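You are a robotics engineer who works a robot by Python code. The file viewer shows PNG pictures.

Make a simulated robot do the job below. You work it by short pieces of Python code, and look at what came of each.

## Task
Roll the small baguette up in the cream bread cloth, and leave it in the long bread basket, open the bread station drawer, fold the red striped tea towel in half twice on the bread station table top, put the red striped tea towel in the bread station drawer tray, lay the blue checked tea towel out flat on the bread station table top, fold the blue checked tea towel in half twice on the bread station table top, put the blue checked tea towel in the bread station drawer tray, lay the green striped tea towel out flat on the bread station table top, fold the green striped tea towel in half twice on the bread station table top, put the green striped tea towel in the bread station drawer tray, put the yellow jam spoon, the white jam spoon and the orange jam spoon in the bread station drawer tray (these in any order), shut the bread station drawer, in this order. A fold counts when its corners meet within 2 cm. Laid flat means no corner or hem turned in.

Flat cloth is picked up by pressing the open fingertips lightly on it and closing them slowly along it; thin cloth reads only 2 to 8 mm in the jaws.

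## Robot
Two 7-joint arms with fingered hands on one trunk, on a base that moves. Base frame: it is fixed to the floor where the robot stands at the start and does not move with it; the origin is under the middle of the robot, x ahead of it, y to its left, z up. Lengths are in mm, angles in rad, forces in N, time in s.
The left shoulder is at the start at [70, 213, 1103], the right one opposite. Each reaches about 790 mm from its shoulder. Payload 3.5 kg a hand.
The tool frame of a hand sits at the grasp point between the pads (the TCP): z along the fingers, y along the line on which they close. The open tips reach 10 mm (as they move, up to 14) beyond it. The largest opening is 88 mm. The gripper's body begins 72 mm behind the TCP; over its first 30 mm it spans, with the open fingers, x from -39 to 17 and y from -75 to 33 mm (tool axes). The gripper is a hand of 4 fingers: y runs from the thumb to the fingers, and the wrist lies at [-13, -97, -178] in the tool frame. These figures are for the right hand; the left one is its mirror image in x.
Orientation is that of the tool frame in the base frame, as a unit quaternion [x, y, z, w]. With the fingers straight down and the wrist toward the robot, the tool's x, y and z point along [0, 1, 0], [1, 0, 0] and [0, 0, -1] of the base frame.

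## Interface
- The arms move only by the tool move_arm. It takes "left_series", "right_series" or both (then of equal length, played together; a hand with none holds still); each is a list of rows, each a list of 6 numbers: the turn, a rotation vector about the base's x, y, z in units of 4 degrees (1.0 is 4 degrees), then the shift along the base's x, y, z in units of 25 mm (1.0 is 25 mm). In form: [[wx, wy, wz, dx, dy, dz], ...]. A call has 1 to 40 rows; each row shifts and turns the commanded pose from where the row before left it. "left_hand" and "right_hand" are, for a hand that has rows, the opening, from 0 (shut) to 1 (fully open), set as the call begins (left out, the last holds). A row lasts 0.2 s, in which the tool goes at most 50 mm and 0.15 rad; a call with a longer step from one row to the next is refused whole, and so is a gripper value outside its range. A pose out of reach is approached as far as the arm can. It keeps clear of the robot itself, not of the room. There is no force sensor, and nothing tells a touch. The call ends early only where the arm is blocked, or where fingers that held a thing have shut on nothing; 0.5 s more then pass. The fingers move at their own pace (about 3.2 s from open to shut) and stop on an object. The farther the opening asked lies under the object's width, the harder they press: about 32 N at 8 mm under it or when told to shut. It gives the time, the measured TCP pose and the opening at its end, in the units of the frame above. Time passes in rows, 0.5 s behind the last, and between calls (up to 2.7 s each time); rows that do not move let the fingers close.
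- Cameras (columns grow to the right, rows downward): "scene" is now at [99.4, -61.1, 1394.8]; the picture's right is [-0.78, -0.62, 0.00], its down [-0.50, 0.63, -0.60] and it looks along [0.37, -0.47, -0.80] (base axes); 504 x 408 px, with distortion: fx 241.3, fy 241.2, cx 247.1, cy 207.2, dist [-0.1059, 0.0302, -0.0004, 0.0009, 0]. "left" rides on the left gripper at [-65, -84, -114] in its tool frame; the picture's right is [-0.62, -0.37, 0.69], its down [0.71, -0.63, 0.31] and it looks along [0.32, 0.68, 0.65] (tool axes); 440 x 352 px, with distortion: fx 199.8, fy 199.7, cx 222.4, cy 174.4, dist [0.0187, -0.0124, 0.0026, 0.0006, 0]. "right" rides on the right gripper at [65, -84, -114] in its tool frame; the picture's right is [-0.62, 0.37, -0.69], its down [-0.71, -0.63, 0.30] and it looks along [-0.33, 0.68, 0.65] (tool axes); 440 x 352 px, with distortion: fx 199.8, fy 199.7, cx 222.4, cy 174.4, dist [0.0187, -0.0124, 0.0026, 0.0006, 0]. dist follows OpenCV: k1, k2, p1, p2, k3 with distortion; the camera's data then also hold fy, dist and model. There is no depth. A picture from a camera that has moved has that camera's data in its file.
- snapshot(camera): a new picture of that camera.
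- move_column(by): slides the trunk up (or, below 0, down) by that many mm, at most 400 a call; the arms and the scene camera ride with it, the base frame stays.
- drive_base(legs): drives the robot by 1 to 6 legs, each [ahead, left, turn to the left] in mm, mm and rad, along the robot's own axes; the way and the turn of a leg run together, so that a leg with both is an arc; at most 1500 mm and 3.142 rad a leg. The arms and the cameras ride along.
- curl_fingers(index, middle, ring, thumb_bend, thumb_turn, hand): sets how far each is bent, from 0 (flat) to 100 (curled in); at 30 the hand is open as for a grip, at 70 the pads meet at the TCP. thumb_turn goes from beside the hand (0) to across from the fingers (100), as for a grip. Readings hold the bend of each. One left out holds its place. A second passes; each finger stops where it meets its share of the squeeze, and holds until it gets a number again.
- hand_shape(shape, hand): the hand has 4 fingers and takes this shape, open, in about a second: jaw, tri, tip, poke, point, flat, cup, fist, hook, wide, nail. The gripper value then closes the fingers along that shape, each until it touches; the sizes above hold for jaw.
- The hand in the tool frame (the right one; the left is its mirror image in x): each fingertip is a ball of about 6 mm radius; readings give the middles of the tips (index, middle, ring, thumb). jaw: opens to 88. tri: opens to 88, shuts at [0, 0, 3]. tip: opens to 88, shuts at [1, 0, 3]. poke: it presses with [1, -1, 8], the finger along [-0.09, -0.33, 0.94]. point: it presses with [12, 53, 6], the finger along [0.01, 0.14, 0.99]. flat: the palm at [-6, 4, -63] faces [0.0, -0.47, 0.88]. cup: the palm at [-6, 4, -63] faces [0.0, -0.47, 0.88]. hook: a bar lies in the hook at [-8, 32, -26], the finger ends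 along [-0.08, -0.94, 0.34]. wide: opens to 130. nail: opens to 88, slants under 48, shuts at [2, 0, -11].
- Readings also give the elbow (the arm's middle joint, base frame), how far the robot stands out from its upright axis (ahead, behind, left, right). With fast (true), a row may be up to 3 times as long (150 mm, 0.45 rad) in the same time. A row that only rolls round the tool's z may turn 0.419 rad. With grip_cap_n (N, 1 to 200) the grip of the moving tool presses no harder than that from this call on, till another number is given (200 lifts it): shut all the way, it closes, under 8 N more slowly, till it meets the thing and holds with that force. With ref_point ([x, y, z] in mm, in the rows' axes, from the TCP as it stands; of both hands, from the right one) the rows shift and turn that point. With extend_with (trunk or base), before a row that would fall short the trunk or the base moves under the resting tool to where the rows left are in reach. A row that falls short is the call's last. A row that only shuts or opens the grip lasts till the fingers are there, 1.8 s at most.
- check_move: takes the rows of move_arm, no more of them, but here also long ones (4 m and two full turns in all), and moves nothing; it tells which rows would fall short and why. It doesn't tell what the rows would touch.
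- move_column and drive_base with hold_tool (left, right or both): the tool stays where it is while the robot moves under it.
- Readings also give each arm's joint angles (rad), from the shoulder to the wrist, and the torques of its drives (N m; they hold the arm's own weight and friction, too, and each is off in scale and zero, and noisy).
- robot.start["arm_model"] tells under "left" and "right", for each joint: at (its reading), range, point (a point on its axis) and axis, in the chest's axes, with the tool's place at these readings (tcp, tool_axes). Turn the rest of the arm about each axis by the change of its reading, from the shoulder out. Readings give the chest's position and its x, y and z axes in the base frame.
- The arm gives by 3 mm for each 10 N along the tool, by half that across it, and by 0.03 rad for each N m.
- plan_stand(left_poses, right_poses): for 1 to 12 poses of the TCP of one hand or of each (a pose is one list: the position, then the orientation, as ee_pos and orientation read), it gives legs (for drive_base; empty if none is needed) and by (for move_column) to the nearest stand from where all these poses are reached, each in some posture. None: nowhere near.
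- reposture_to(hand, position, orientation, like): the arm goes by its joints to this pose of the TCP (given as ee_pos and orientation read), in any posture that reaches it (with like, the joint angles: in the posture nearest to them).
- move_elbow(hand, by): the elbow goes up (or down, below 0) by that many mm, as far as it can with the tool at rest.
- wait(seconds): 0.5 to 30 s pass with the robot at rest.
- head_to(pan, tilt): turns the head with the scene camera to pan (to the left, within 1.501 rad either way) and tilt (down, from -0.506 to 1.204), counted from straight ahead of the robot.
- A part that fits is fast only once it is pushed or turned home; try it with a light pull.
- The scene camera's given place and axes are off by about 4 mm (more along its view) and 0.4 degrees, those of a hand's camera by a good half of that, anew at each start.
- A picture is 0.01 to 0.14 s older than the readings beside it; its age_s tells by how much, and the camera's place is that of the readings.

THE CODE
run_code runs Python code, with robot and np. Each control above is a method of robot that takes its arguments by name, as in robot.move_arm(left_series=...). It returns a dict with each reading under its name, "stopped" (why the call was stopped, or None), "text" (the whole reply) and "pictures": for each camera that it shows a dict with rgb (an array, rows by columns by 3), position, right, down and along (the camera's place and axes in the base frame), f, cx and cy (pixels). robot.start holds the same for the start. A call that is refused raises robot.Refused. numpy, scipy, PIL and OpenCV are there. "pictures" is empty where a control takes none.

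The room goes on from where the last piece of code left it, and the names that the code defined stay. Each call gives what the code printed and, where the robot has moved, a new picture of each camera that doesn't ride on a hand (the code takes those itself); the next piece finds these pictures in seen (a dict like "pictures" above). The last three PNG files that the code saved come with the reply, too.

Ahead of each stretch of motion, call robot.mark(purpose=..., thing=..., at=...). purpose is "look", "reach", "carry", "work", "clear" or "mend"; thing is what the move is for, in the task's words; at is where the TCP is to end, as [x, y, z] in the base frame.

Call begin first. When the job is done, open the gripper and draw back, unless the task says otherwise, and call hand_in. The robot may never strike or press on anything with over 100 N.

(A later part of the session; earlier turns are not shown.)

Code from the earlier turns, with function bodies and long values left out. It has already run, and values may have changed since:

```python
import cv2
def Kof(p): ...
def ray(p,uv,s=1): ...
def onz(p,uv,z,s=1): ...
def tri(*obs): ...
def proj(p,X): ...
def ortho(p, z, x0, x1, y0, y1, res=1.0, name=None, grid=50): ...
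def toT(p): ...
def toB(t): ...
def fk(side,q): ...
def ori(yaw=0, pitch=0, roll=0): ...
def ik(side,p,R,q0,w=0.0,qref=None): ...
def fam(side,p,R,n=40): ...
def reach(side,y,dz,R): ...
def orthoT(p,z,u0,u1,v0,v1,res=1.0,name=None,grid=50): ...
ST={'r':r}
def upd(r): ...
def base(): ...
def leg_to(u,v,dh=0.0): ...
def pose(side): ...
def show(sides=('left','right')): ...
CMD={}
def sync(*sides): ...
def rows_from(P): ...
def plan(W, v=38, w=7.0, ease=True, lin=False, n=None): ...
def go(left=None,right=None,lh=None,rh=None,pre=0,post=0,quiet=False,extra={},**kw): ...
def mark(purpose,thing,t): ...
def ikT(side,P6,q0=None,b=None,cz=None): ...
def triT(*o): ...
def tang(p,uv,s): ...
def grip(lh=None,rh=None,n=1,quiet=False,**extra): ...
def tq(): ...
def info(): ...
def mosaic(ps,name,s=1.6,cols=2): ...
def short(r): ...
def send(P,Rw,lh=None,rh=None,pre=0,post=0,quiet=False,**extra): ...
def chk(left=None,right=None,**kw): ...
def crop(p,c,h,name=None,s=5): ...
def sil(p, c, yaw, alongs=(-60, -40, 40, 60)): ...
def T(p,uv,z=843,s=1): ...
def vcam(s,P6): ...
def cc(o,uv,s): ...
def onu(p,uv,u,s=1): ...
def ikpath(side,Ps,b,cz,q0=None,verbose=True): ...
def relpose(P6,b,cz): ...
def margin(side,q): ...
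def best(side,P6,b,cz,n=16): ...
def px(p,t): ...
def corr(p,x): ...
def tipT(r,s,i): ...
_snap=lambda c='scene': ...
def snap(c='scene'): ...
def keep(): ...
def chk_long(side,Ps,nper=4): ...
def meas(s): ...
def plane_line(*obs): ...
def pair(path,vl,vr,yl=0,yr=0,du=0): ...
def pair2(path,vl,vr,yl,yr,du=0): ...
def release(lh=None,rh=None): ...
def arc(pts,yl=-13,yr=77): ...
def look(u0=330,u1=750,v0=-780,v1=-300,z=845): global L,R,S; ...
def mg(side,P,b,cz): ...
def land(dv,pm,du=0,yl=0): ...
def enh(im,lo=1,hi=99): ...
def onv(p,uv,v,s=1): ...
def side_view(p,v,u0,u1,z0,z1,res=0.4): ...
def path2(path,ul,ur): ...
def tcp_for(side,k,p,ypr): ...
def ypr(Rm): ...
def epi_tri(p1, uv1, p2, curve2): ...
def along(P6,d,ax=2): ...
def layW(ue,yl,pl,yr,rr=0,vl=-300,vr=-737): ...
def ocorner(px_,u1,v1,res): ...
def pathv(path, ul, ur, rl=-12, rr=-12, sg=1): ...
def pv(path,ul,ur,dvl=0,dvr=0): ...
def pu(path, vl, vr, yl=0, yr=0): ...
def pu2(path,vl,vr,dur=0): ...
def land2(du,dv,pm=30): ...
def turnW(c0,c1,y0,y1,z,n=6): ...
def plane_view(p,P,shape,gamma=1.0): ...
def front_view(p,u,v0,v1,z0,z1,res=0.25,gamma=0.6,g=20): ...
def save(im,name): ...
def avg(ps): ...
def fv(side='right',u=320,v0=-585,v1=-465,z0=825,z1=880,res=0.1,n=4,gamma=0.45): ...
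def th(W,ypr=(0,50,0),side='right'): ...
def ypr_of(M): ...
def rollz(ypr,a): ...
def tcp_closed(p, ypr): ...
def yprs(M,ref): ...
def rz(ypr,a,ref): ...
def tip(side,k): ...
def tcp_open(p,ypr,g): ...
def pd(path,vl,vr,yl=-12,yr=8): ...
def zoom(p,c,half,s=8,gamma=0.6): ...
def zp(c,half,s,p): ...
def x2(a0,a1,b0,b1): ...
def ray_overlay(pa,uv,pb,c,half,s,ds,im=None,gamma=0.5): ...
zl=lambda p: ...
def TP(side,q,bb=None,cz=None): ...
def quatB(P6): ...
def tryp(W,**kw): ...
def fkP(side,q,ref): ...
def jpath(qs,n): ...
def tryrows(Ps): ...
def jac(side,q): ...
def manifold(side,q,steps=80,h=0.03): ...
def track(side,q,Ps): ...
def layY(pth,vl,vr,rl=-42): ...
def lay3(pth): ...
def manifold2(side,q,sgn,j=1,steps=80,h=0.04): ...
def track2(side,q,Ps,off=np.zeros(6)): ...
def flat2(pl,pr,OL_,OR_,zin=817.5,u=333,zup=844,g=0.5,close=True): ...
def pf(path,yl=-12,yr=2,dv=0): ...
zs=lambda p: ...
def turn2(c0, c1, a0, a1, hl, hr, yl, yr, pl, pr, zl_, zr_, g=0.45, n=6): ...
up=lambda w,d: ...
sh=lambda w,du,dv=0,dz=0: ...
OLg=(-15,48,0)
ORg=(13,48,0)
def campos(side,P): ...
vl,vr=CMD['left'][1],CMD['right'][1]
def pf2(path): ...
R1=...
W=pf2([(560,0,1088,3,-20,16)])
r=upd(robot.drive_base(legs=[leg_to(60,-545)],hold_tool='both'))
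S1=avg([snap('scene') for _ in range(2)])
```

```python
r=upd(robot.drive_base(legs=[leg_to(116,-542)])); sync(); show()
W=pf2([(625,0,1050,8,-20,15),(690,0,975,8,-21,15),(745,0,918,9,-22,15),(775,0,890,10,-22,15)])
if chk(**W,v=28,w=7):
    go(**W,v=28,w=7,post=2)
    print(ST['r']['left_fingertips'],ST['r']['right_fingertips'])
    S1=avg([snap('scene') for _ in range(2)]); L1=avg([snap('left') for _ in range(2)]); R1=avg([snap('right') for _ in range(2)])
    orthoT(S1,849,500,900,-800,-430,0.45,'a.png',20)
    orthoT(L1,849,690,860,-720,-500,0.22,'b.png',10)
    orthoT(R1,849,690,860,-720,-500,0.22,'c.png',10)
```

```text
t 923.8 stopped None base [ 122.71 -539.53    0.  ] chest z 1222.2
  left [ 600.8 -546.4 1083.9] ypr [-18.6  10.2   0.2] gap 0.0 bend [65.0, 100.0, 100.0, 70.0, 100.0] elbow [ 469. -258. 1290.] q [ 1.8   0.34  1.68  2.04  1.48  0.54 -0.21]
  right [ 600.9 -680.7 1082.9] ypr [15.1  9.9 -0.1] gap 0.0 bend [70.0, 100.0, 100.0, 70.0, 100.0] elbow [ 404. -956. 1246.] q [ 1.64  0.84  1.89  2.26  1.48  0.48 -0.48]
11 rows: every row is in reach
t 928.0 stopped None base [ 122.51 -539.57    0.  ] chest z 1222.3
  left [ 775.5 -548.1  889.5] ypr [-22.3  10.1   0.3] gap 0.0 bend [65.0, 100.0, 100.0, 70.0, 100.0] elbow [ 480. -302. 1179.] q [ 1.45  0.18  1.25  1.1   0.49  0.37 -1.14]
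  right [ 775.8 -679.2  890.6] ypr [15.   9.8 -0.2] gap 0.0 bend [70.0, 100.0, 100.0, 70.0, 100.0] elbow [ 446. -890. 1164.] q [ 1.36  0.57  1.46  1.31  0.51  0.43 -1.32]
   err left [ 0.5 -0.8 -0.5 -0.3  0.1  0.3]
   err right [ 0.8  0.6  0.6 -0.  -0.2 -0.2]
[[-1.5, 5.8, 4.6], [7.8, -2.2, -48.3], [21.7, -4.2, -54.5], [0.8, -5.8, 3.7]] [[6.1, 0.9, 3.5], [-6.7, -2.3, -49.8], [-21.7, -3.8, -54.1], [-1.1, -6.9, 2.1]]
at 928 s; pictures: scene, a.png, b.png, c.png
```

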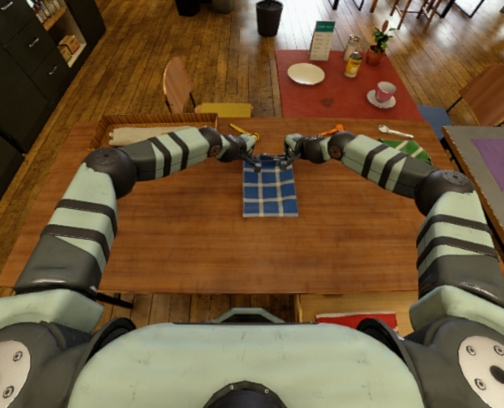

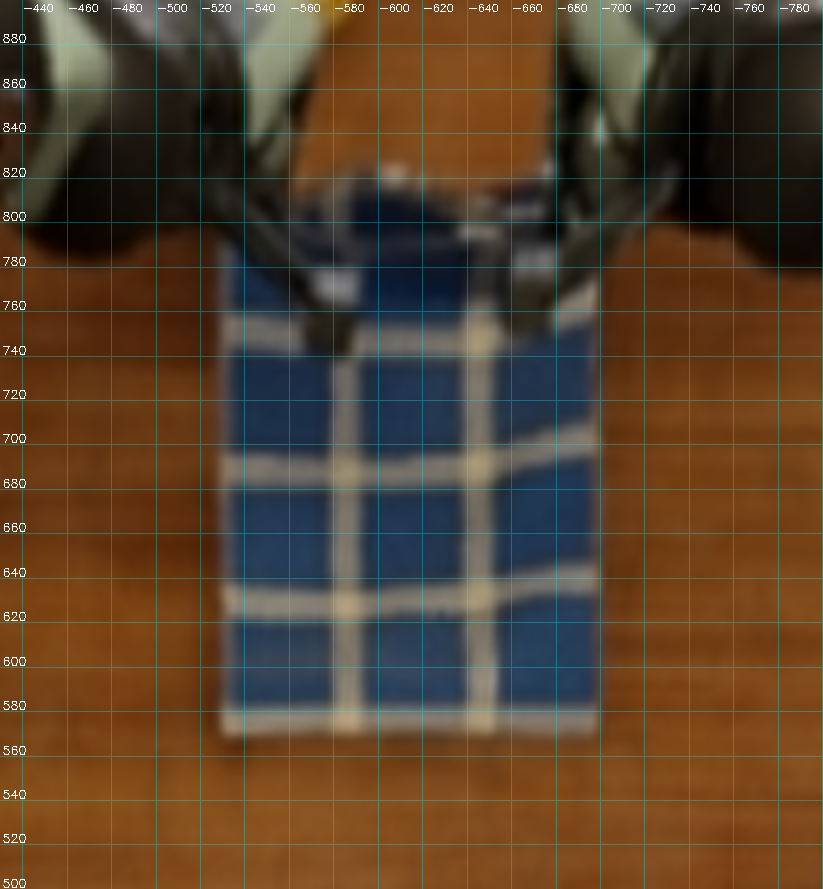

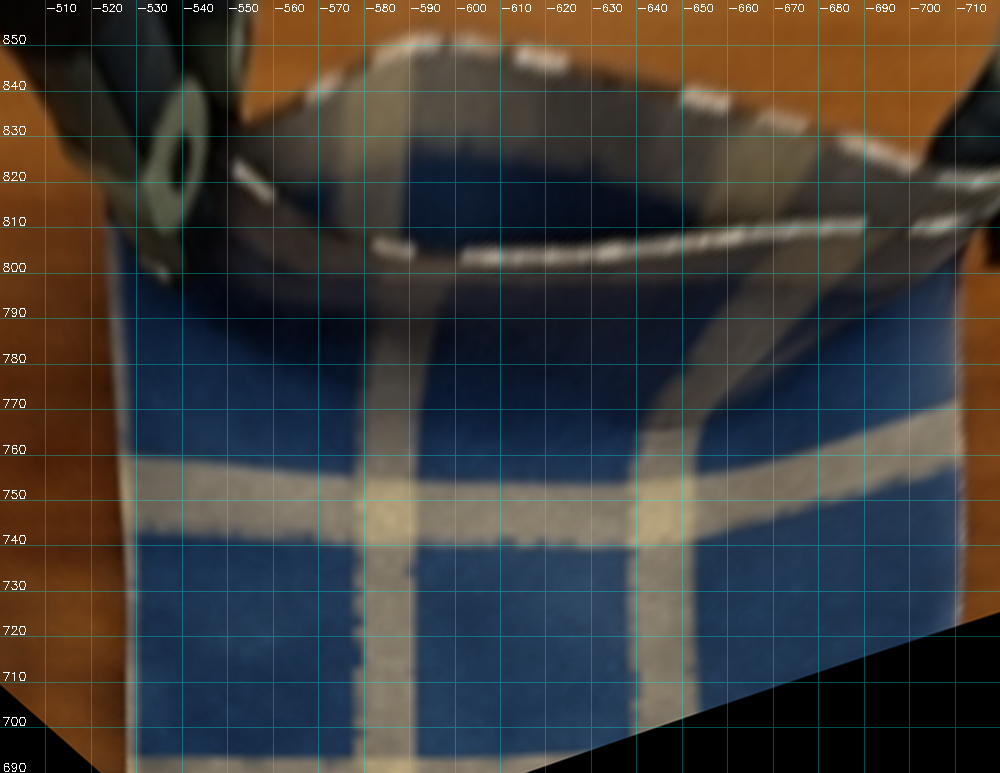

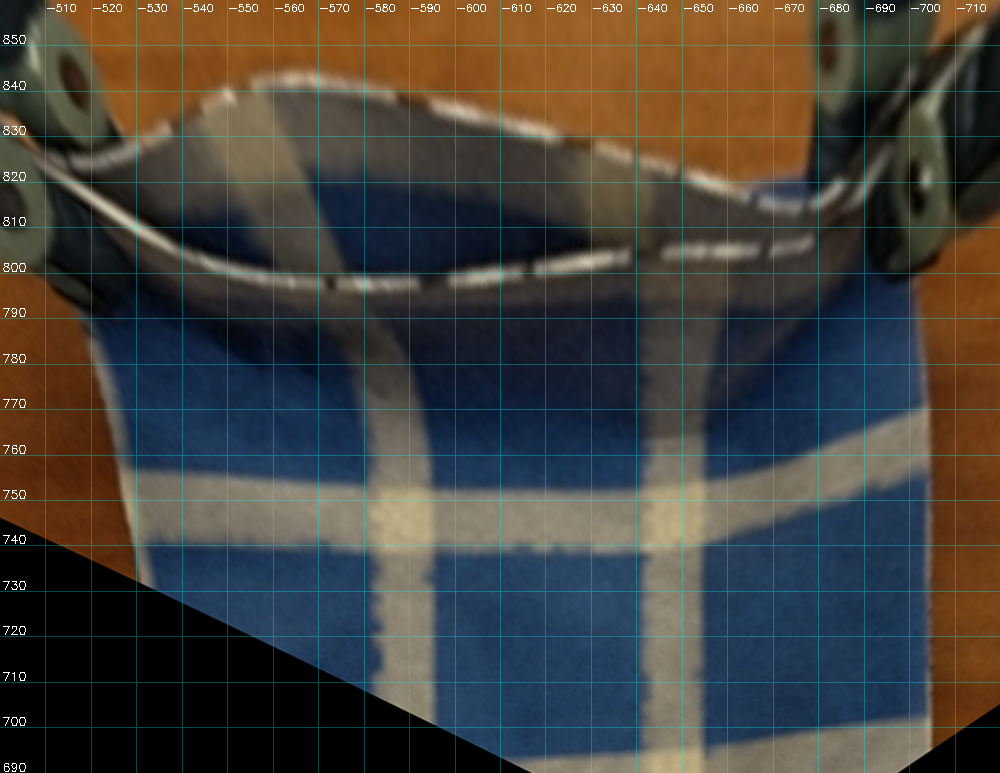

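```python
W=dict(left=[[790,vl,874,-22,10,0],[800,vl,863,-22,10,0]],right=[[790,vr,876,15,10,0],[801,vr,868,15,10,0]])
go(**W,v=11,w=7,post=2)
S1=avg([snap('scene') for _ in range(2)]); L1=avg([snap('left') for _ in range(2)]); R1=avg([snap('right') for _ in range(2)])
orthoT(S1,849,500,900,-800,-430,0.45,'a.png',20)
orthoT(L1,849,690,860,-720,-500,0.22,'b.png',10)
orthoT(R1,849,690,860,-720,-500,0.22,'c.png',10)
```

```text
t 929.6 stopped None base [ 122.51 -539.57    0.  ] chest z 1222.4
  left [ 800.9 -548.1  863.2] ypr [-22.2  10.1   0.2] gap 0.0 bend [65.0, 100.0, 100.0, 70.0, 100.0] elbow [ 477. -334. 1158.] q [ 1.39  0.07  1.22  0.83  0.42  0.23 -1.2 ]
  right [ 801.3 -678.7  868.3] ypr [15.   9.8 -0.2] gap 0.0 bend [70.0, 100.0, 100.0, 70.0, 100.0] elbow [ 455. -862. 1152.] q [ 1.33  0.47  1.43  1.1   0.44  0.33 -1.37]
   err left [ 0.9 -0.8  0.2 -0.2  0.1  0.2]
   err right [ 0.3  1.1  0.3 -0.  -0.2 -0.2]
at 930 s; pictures: scene, a.png, b.png, c.png
```

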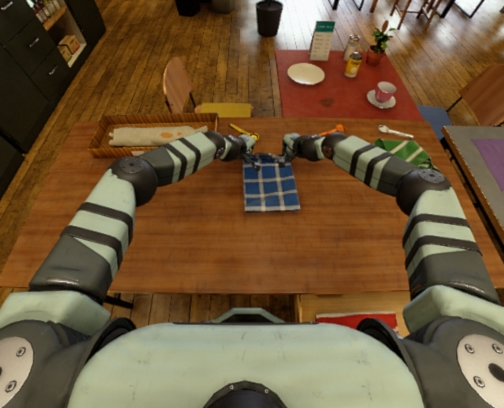

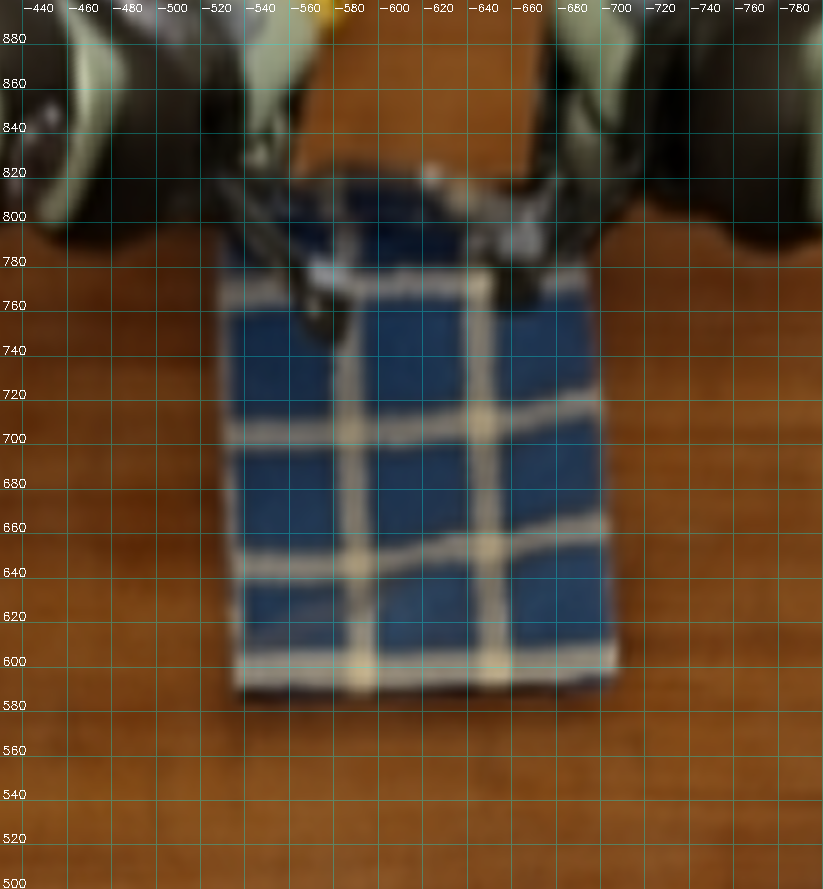

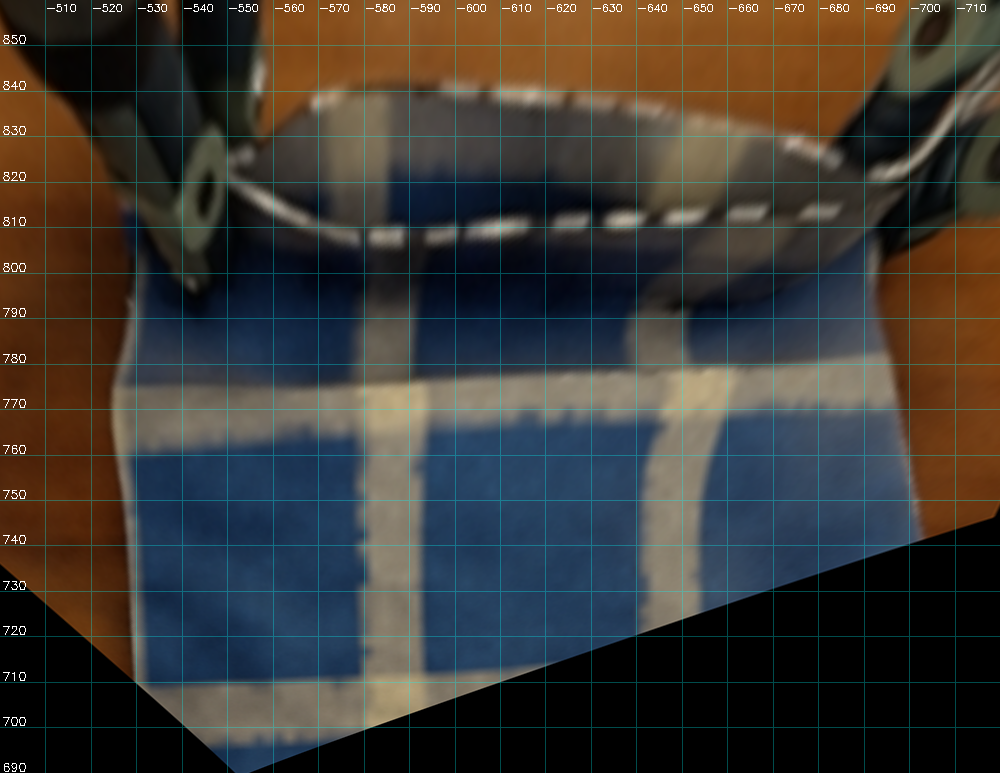

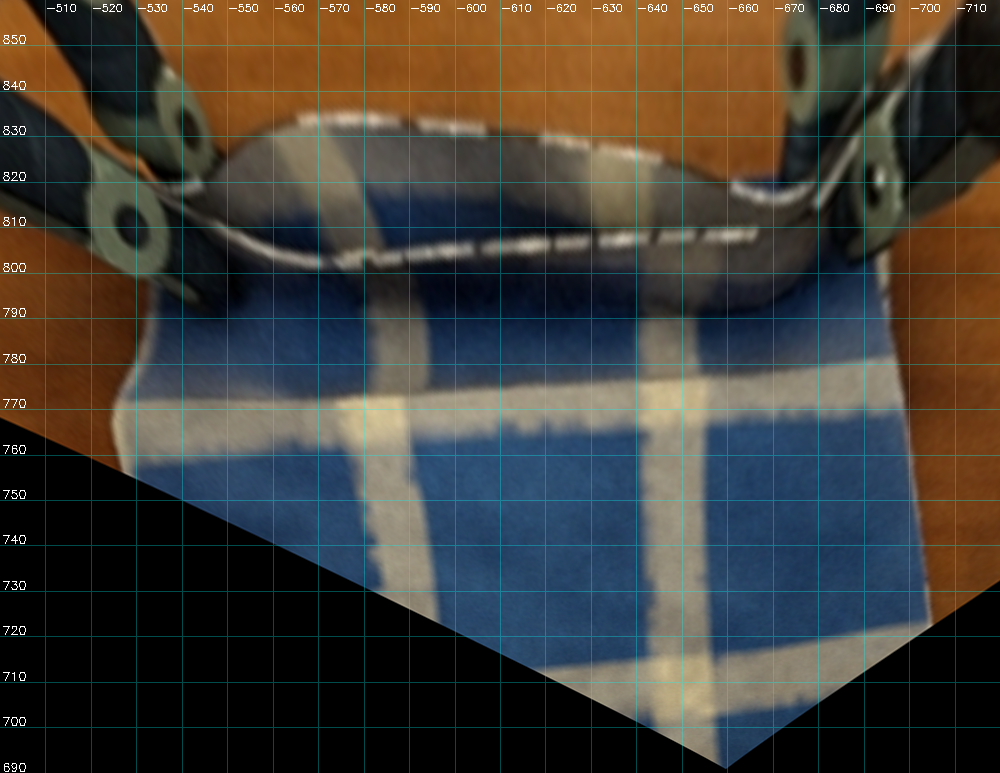

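```python
go(left=[[792,vl,864,-22,10,0]],right=[[792,vr,868,15,10,0]],v=5,post=2)
S1=avg([snap('scene') for _ in range(2)]); L1=avg([snap('left') for _ in range(2)]); R1=avg([snap('right') for _ in range(2)])
orthoT(S1,849,500,900,-800,-430,0.45,'a.png',20)
orthoT(L1,849,690,860,-720,-500,0.22,'b.png',10)
orthoT(R1,849,690,860,-720,-500,0.22,'c.png',10)
```

```text
t 930.8 stopped None base [ 122.51 -539.57    0.  ] chest z 1222.3
  left [ 793.1 -547.7  864. ] ypr [-22.2  10.1   0.2] gap 0.0 bend [65.0, 100.0, 100.0, 70.0, 100.0] elbow [ 478. -326. 1161.] q [ 1.4   0.1   1.21  0.9   0.42  0.27 -1.18]
  right [ 792.5 -679.2  868.1] ypr [15.  10.  -0.2] gap 0.0 bend [70.0, 100.0, 100.0, 70.0, 100.0] elbow [ 452. -870. 1153.] q [ 1.33  0.5   1.42  1.16  0.44  0.36 -1.36]
   err left [ 1.1 -0.5  0.  -0.2  0.1  0.2]
   err right [ 0.5  0.5  0.1 -0.  -0.  -0.2]
at 931 s; pictures: scene, a.png, b.png, c.png
```

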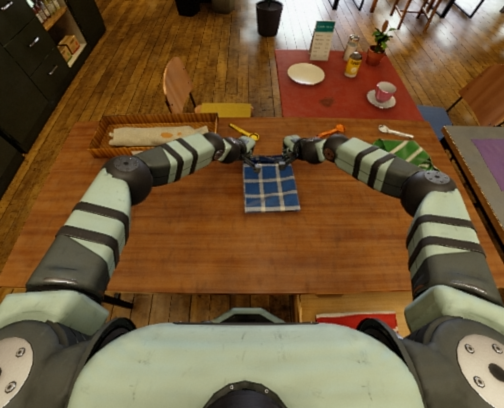

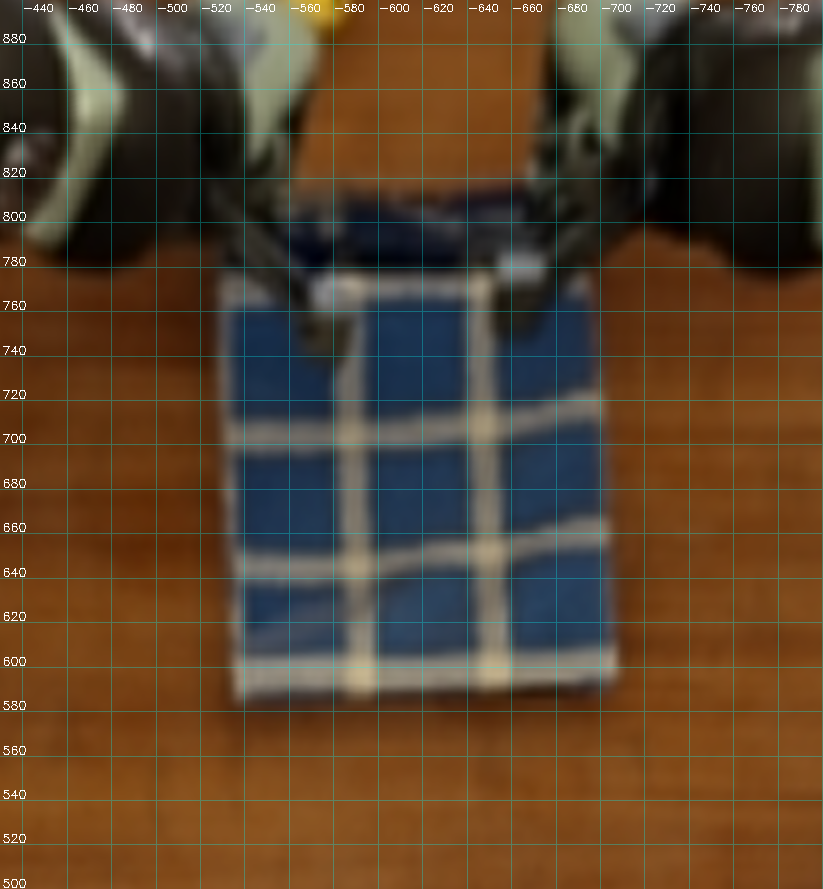

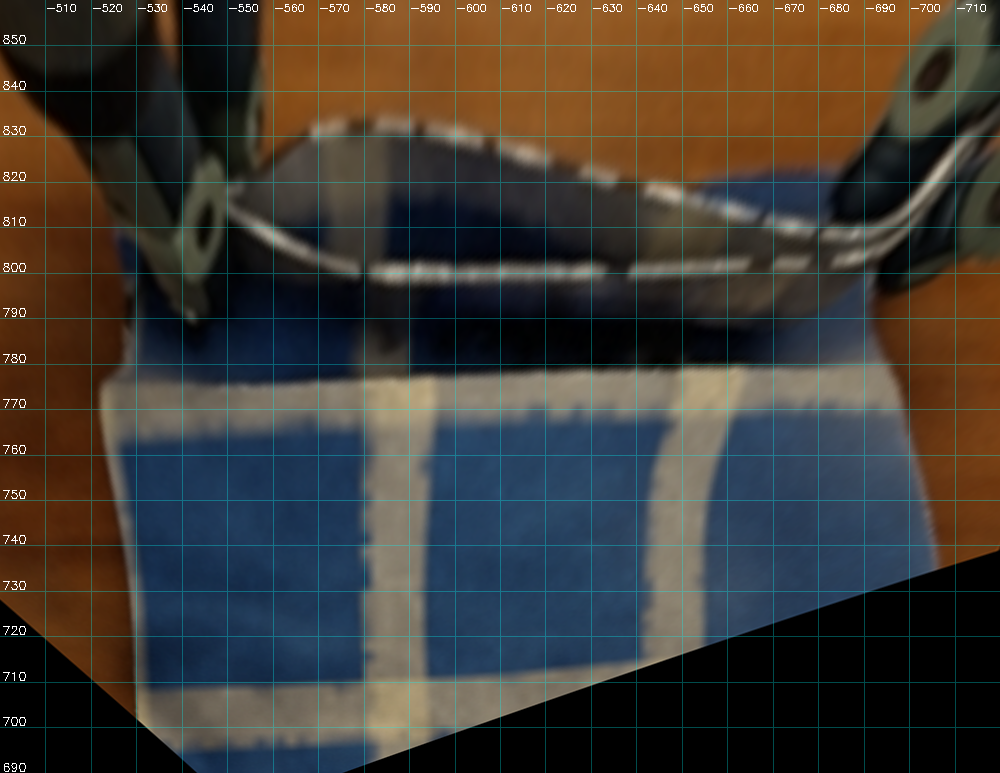

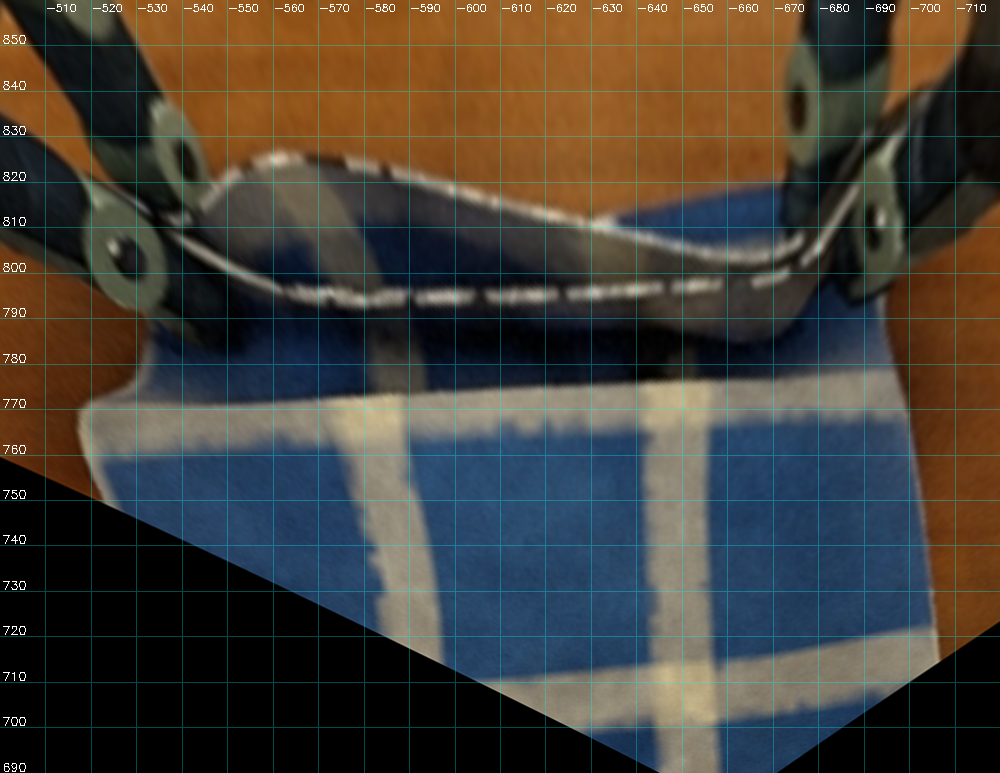

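```python
mark('mend','blue checked tea towel',[786,vr,868])
W=pf2([(765,0,895,10,-22,15),(690,0,972,8,-21,15),(612,0,1050,8,-20,15),(590,0,1066,8,-19,15)])
W2=pf2([(615,0,1040,8,-20,15),(680,0,972,8,-21,15),(735,0,918,9,-22,15),(768,0,890,10,-22,15)])
if chk(left=W['left']+W2['left'],right=W['right']+W2['right'],v=35,w=7):
    go(**W,v=35,w=7,quiet=True)
    go(**W2,v=30,w=7,post=2)
    S1=avg([snap('scene') for _ in range(2)]); L1=avg([snap('left') for _ in range(2)]); R1=avg([snap('right') for _ in range(2)])
    orthoT(S1,849,500,900,-800,-430,0.45,'a.png',20)
    orthoT(L1,849,660,860,-720,-500,0.22,'b.png',10)
    orthoT(R1,849,660,860,-720,-500,0.22,'c.png',10)
```

```text
17 rows: every row is in reach
t 936.2 stopped None base [ 122.51 -539.57    0.  ] chest z 1221.6
  left [ 769.5 -547.7  890.1] ypr [-21.8  10.1  -0.3] gap 0.0 bend [65.0, 100.0, 100.0, 70.0, 100.0] elbow [ 483. -305. 1197.] q [ 1.53  0.16  1.11  1.15  0.45  0.34 -0.99]
  right [ 768.4 -678.9  890.7] ypr [15.  10.   0.1] gap 0.0 bend [70.0, 100.0, 100.0, 70.0, 100.0] elbow [ 447. -891. 1179.] q [ 1.44  0.58  1.32  1.36  0.47  0.41 -1.23]
   err left [ 1.5 -0.4  0.1  0.2  0.1 -0.3]
   err right [ 0.4  0.9  0.7  0.  -0.   0.1]
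at 936 s; pictures: scene, a.png, b.png, c.png
```

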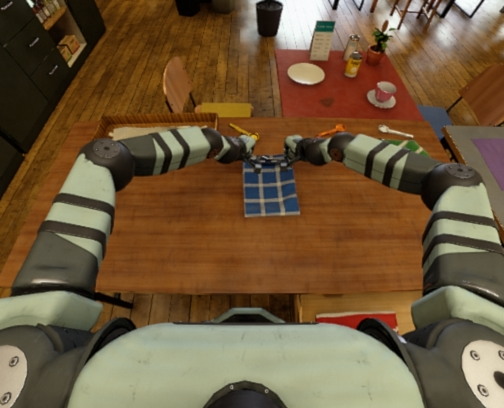

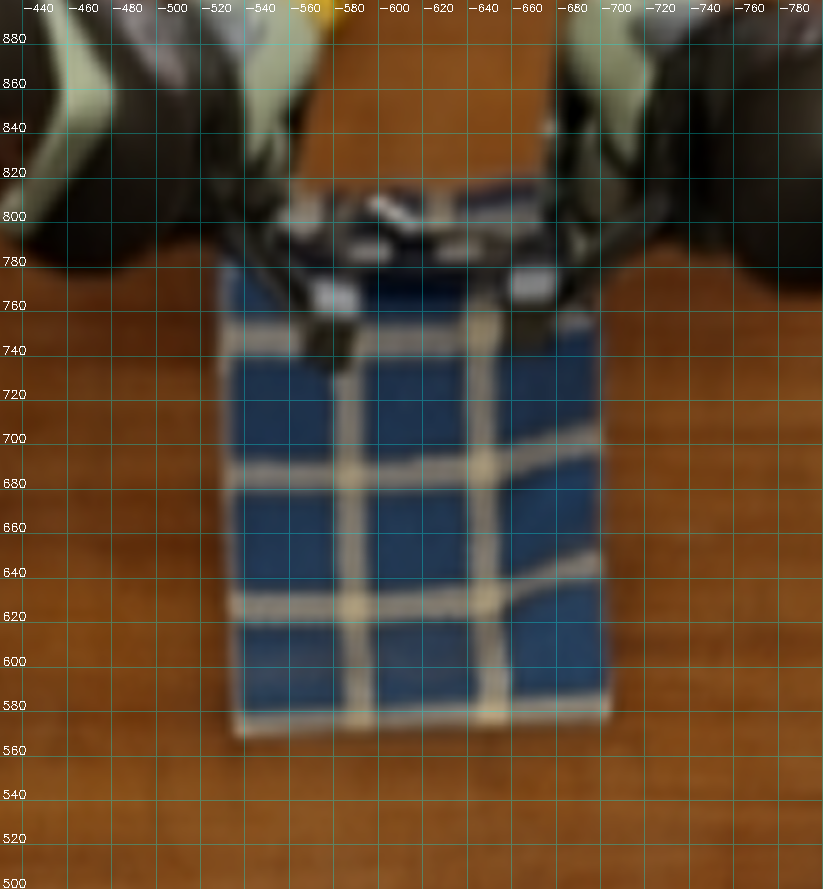

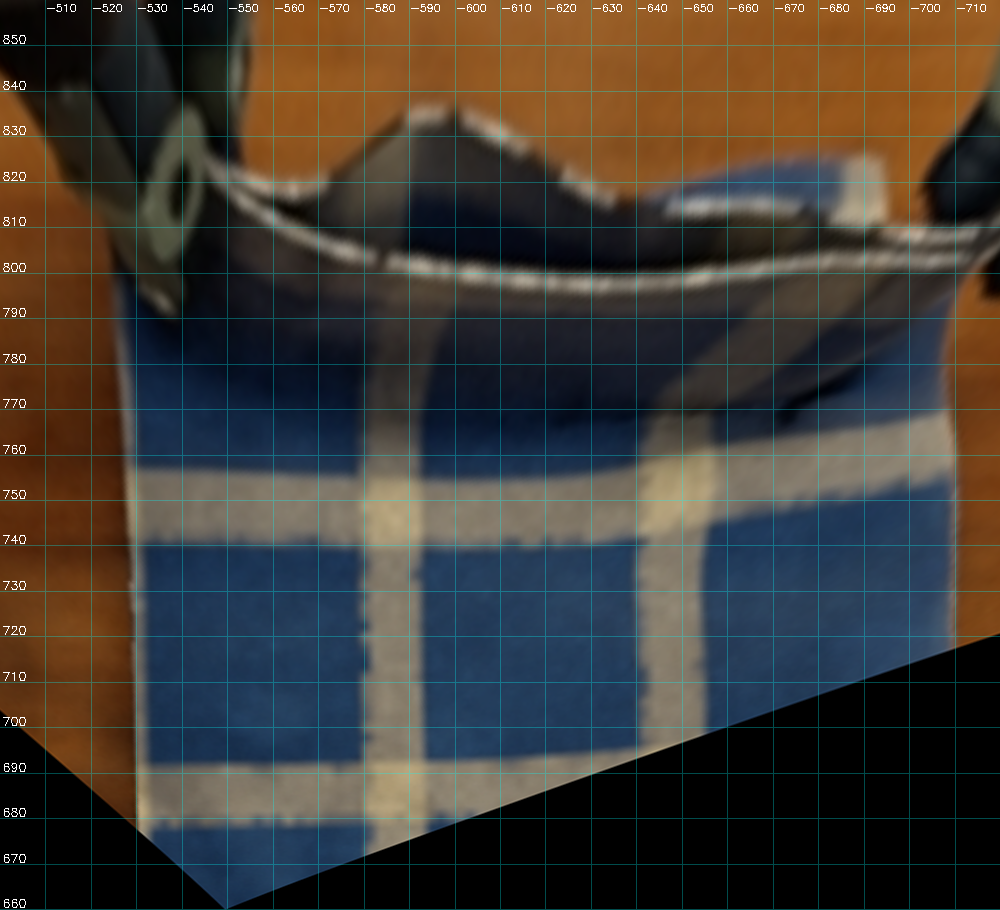

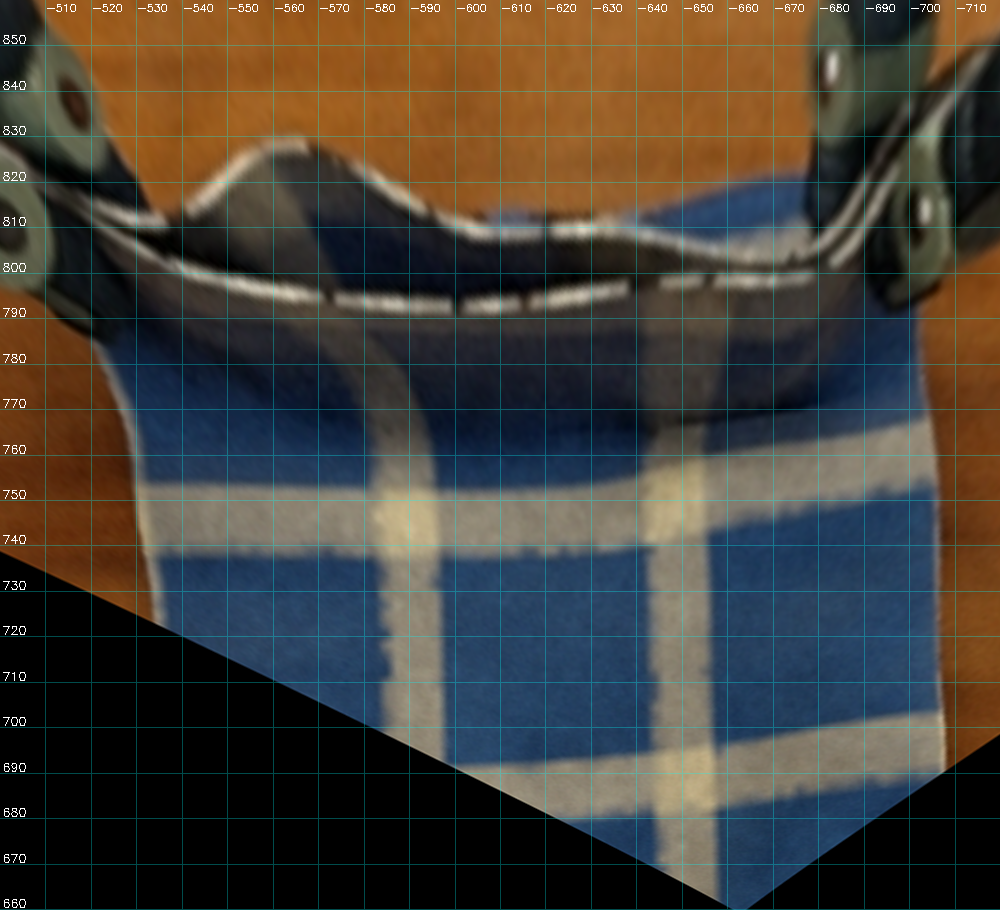

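```python
show()
print(CMD, vl, vr)
p=avg([snap('scene') for _ in range(3)])
save(orthoT(p,845,520,900,-800,-420,0.5,'o.png',50) if False else p['rgb'],'s.png')
```

```text
t 936.2 stopped None base [ 122.51 -539.57    0.  ] chest z 1221.6
  left [ 769.5 -547.7  890.1] ypr [-21.8  10.1  -0.3] gap 0.0 bend [65.0, 100.0, 100.0, 70.0, 100.0] elbow [ 483. -305. 1197.] q [ 1.53  0.16  1.11  1.15  0.45  0.34 -0.99]
  right [ 768.4 -678.9  890.7] ypr [15.  10.   0.1] gap 0.0 bend [70.0, 100.0, 100.0, 70.0, 100.0] elbow [ 447. -891. 1179.] q [ 1.44  0.58  1.32  1.36  0.47  0.41 -1.23]
{'left': array([ 768.  , -547.28,  890.  ,  -22.  ,   10.  ,    0.  ]), 'right': array([ 768.  , -679.76,  890.  ,   15.  ,   10.  ,    0.  ])} -547.2793204758664 -679.7572302474067
at 936 s; pictures: s.png
```

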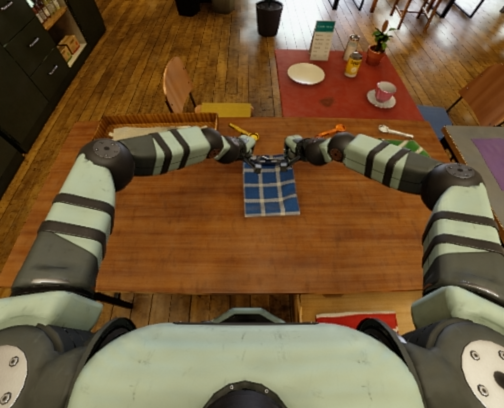

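```python
mark('work','blue checked tea towel',[787,vl,866])
W=dict(left=[[779,vl,877,-22,10,0],[787,vl,866,-22,10,0]],right=[[778,vr,879,15,10,0],[785,vr,869,15,10,0]])
if chk(**W,v=10):
    go(**W,v=10)
p=avg([snap('scene') for _ in range(4)])
o=orthoT(p,846,540,880,-760,-470,0.4,'o.png',50)
pl=avg([snap('left') for _ in range(3)]); pr=avg([snap('right') for _ in range(3)])
save(np.hstack([cv2.resize((255*(q['rgb']/255.)**0.6).astype(np.uint8),None,fx=2,fy=2,interpolation=cv2.INTER_CUBIC) for q in (pl,pr)]),'h.png')
```

```text
5 rows: every row is in reach
t 938.0 stopped None base [ 122.51 -539.57    0.  ] chest z 1221.6
  left [ 788.3 -548.1  866.6] ypr [-21.8  10.1  -0.3] gap 0.0 bend [65.0, 100.0, 100.0, 70.0, 100.0] elbow [ 481. -326. 1176.] q [ 1.46  0.09  1.08  0.96  0.39  0.25 -1.04]
  right [ 785.7 -678.9  869.6] ypr [15.  10.   0.1] gap 0.0 bend [70.0, 100.0, 100.0, 70.0, 100.0] elbow [ 454. -873. 1167.] q [ 1.4   0.51  1.3   1.22  0.41  0.35 -1.26]
   err left [ 1.3 -0.8  0.6  0.2  0.1 -0.3]
   err right [ 0.7  0.9  0.6  0.  -0.   0.1]
at 938 s; pictures: scene, o.png, h.png
```

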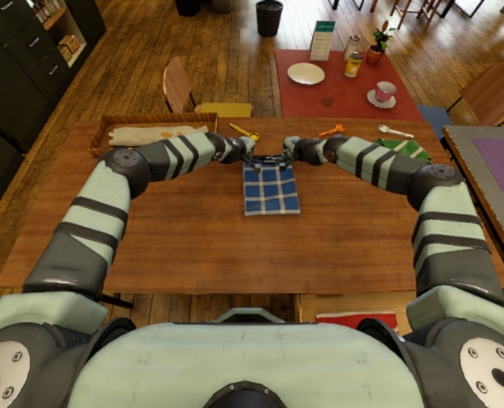

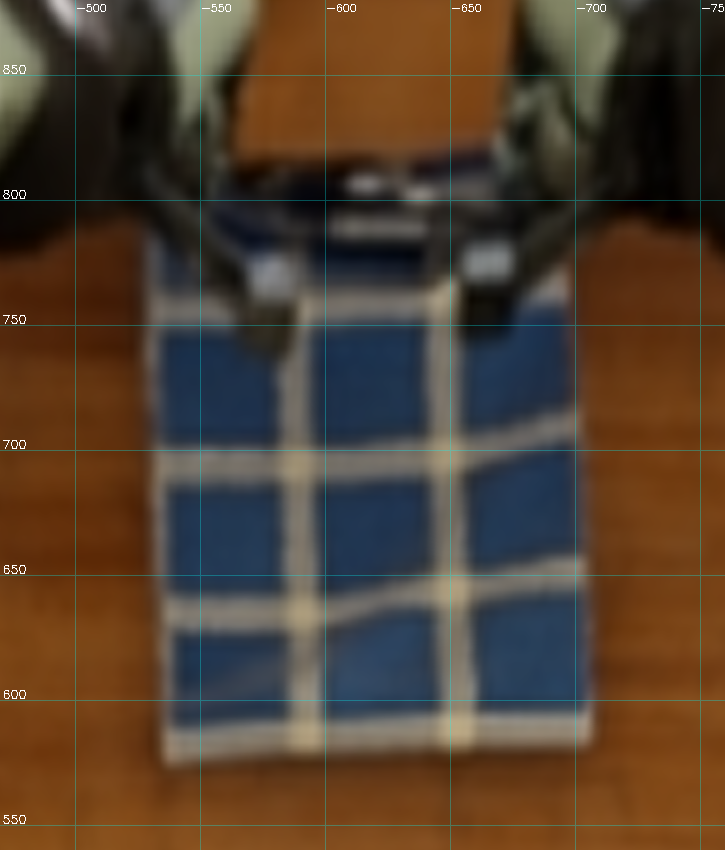

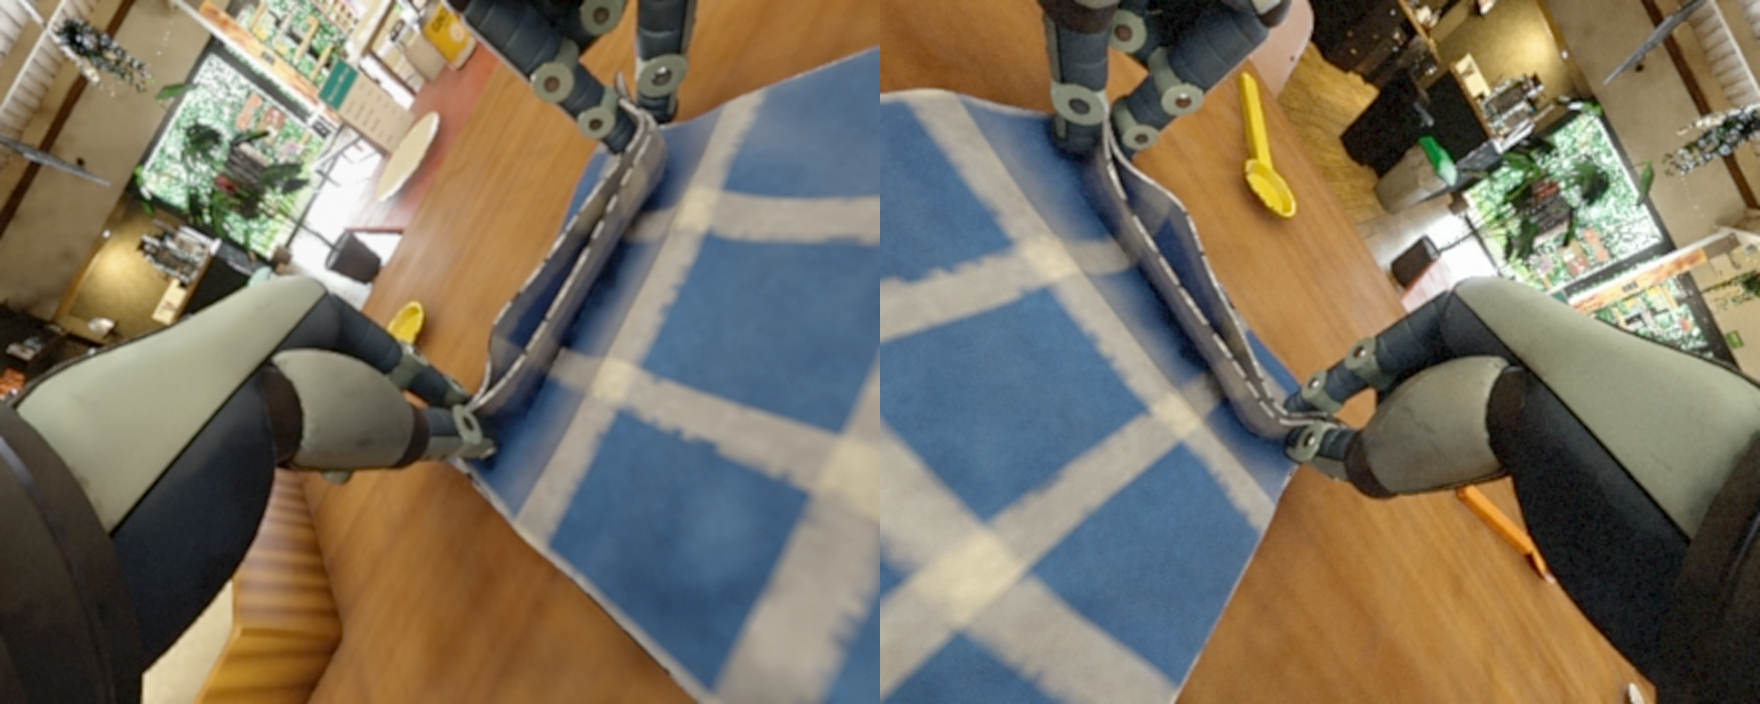

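```python
mark('clear','blue checked tea towel',[803,vl,915])
go(left=[[802,vl-5,868,-22,10,0]],right=[[800,vr+4,870,15,10,0]],lh=0.45,rh=0.45,n=8)
r=ST['r']; print(r['left_fingertips'],r['right_fingertips'])
pl=avg([snap('left') for _ in range(3)]); pr=avg([snap('right') for _ in range(3)])
save(np.hstack([cv2.resize((255*(q['rgb']/255.)**0.6).astype(np.uint8),None,fx=2,fy=2,interpolation=cv2.INTER_CUBIC) for q in (pl,pr)]),'h.png')
p=avg([snap('scene') for _ in range(4)])
o=orthoT(p,846,540,880,-760,-470,0.4,'o.png',50)
```

```text
t 940.2 stopped None base [ 122.51 -539.57    0.  ] chest z 1221.5
  left [ 803.5 -552.8  868. ] ypr [-21.8  10.   -0.3] gap 40.1 bend [52.0, 93.0, 95.0, 52.0, 100.0] elbow [ 480. -346. 1171.] q [ 1.44  0.03  1.07  0.82  0.39  0.18 -1.05]
  right [ 800.6 -675.7  870.5] ypr [15.  10.   0.1] gap 39.1 bend [51.0, 93.0, 95.0, 52.0, 100.0] elbow [ 460. -859. 1166.] q [ 1.4   0.46  1.29  1.12  0.41  0.3  -1.26]
   err left [ 1.5 -0.6  0.   0.2 -0.  -0.3]
   err right [ 0.6  0.1  0.5  0.  -0.   0.1]
[[-0.2, 25.8, 3.4], [6.5, -3.2, -40.7], [21.0, -6.1, -46.9], [-0.5, -26.2, 1.8]] [[0.4, 25.9, 4.1], [-6.7, -2.9, -39.3], [-21.3, -6.1, -45.8], [-0.1, -26.6, 2.7]]
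at 940 s; pictures: scene, h.png, o.png
```

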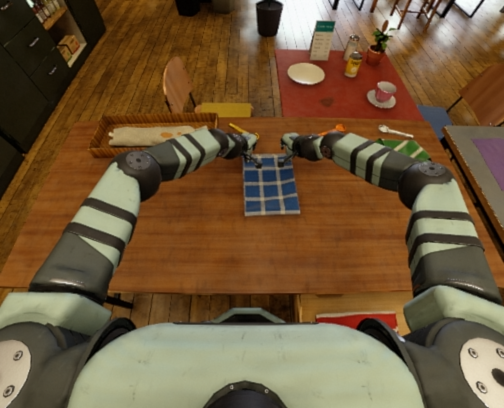

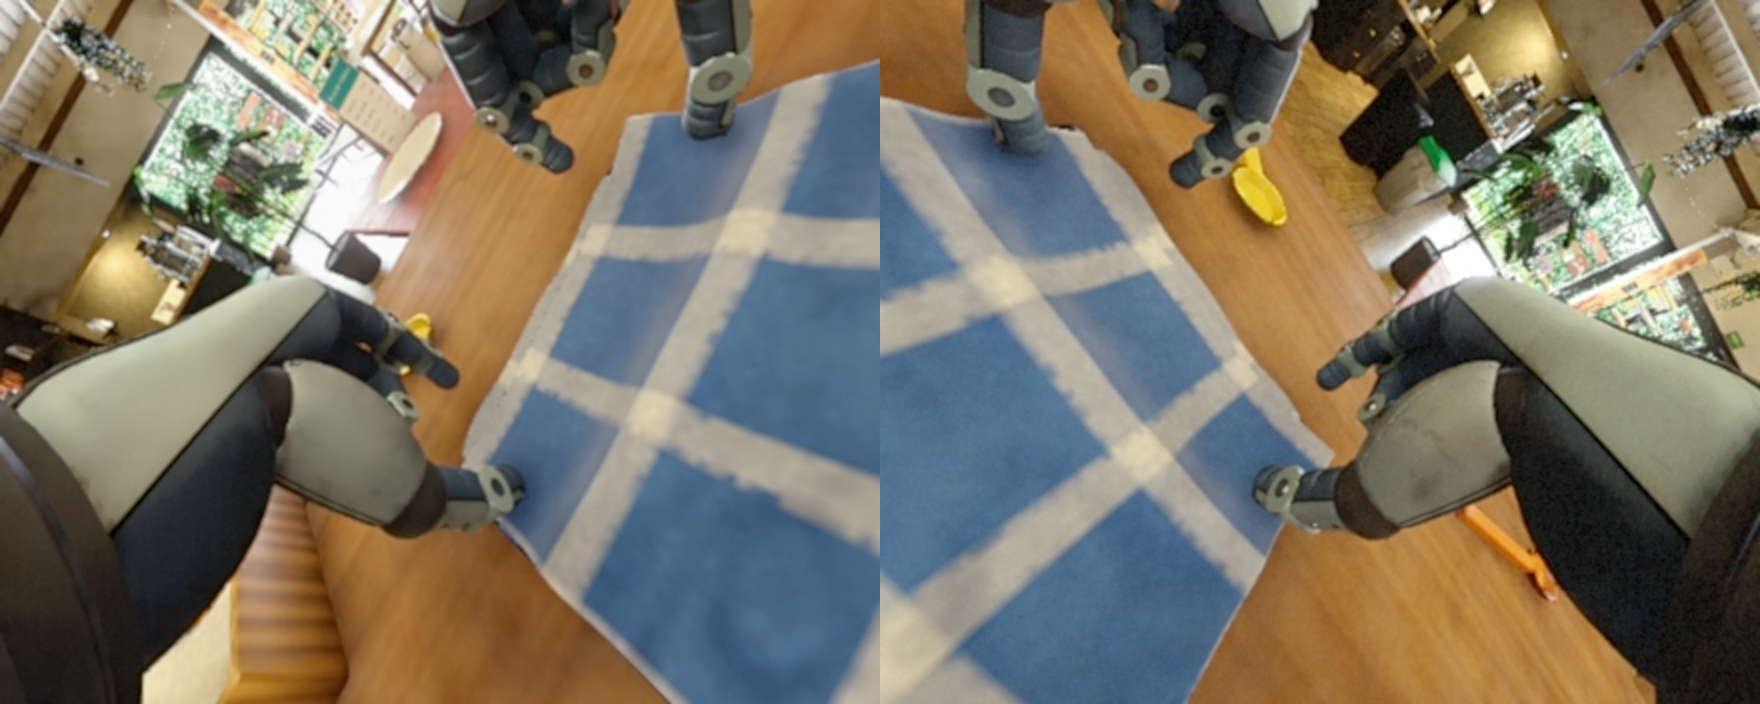

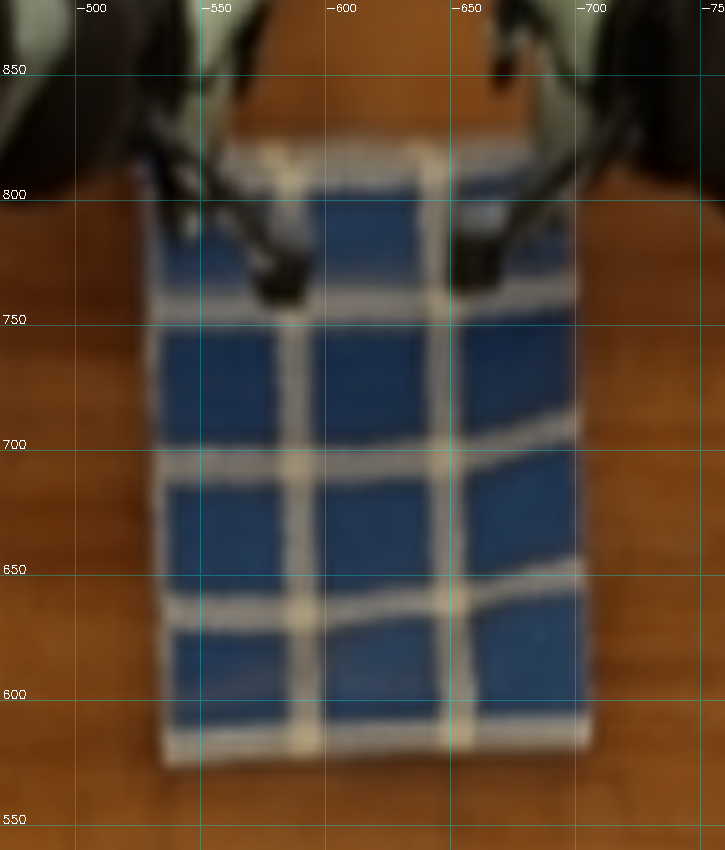

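```python
Wl,Wr=turn2((700,-564),(620,-535),-180,-90,85,85,(-72,-8),(-38,16),(22,30),(22,30),858,855)
print(np.round(Wl,0));print(np.round(Wr,0))
W=dict(left=[[803,vl-5,900,-26,12,0],sh(Wl[0],0,0,60)],right=[[795,vr+4,905,10,12,0],sh(Wr[0],0,-25,60)])
W2=dict(left=W['left']+Wl,right=W['right']+Wr)
ok=chk(**W2,v=30,w=8)
if chk(**W,v=25,w=7):
    go(**W,v=25,w=7)
pl=avg([snap('left') for _ in range(3)]); pr=avg([snap('right') for _ in range(3)])
save(np.hstack([cv2.resize((255*(q['rgb']/255.)**0.6).astype(np.uint8),None,fx=2,fy=2,interpolation=cv2.INTER_CUBIC) for q in (pl,pr)]),'h.png')
p=avg([snap('scene') for _ in range(4)])
o=orthoT(p,846,540,880,-760,-470,0.4,'o.png',50)
```

```text
[[ 792. -586.  870.  -72.   22.    0.]
 [ 780. -557.  871.  -61.   23.    0.]
 [ 761. -529.  871.  -51.   25.    0.]
 [ 737. -504.  872.  -40.   26.    0.]
 [ 708. -482.  872.  -29.   27.    0.]
 [ 676. -465.  873.  -19.   29.    0.]
 [ 641. -453.  873.   -8.   30.    0.]]
[[ 633. -578.  867.  -38.   22.    0.]
 [ 624. -592.  868.  -29.   23.    0.]
 [ 621. -604.  868.  -20.   25.    0.]
 [ 622. -614.  869.  -11.   26.    0.]
 [ 626. -619.  869.   -2.   27.    0.]
 [ 633. -619.  870.    7.   29.    0.]
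 [ 640. -614.  870.   16.   30.    0.]]
24 rows: left hand would fall short: row 11, 12, 13 (row 11: the arm is stretched; short by 8.0 mm and 0.0 rad; another posture of the arm reaches the last pose; with extend_with the robot looks for a place from which the rows are in reach)
right hand would fall short: row 10 (row 10: joint 6 at its end (1 is at the shoulder); short by 4.0 mm and 0.017 rad; another posture of the arm reaches the last pose; with extend_with the robot looks for a place from which the rows are in reach)
10 rows: left hand would fall short: row 10 (row 10: the arm is stretched; short by 3.0 mm and 0.052 rad; the last pose is in reach with the trunk moved by -50.0 mm; with extend_with the robot looks for a place from which the rows are in reach)
right hand would fall short: row 10 (row 10: joint 6 at its end (1 is at the shoulder); short by 5.0 mm and 0.017 rad; the last pose is in reach with the trunk moved by 50.0 mm; with extend_with the robot looks for a place from which the rows are in reach)
at 940 s; pictures: scene, h.png, o.png
```

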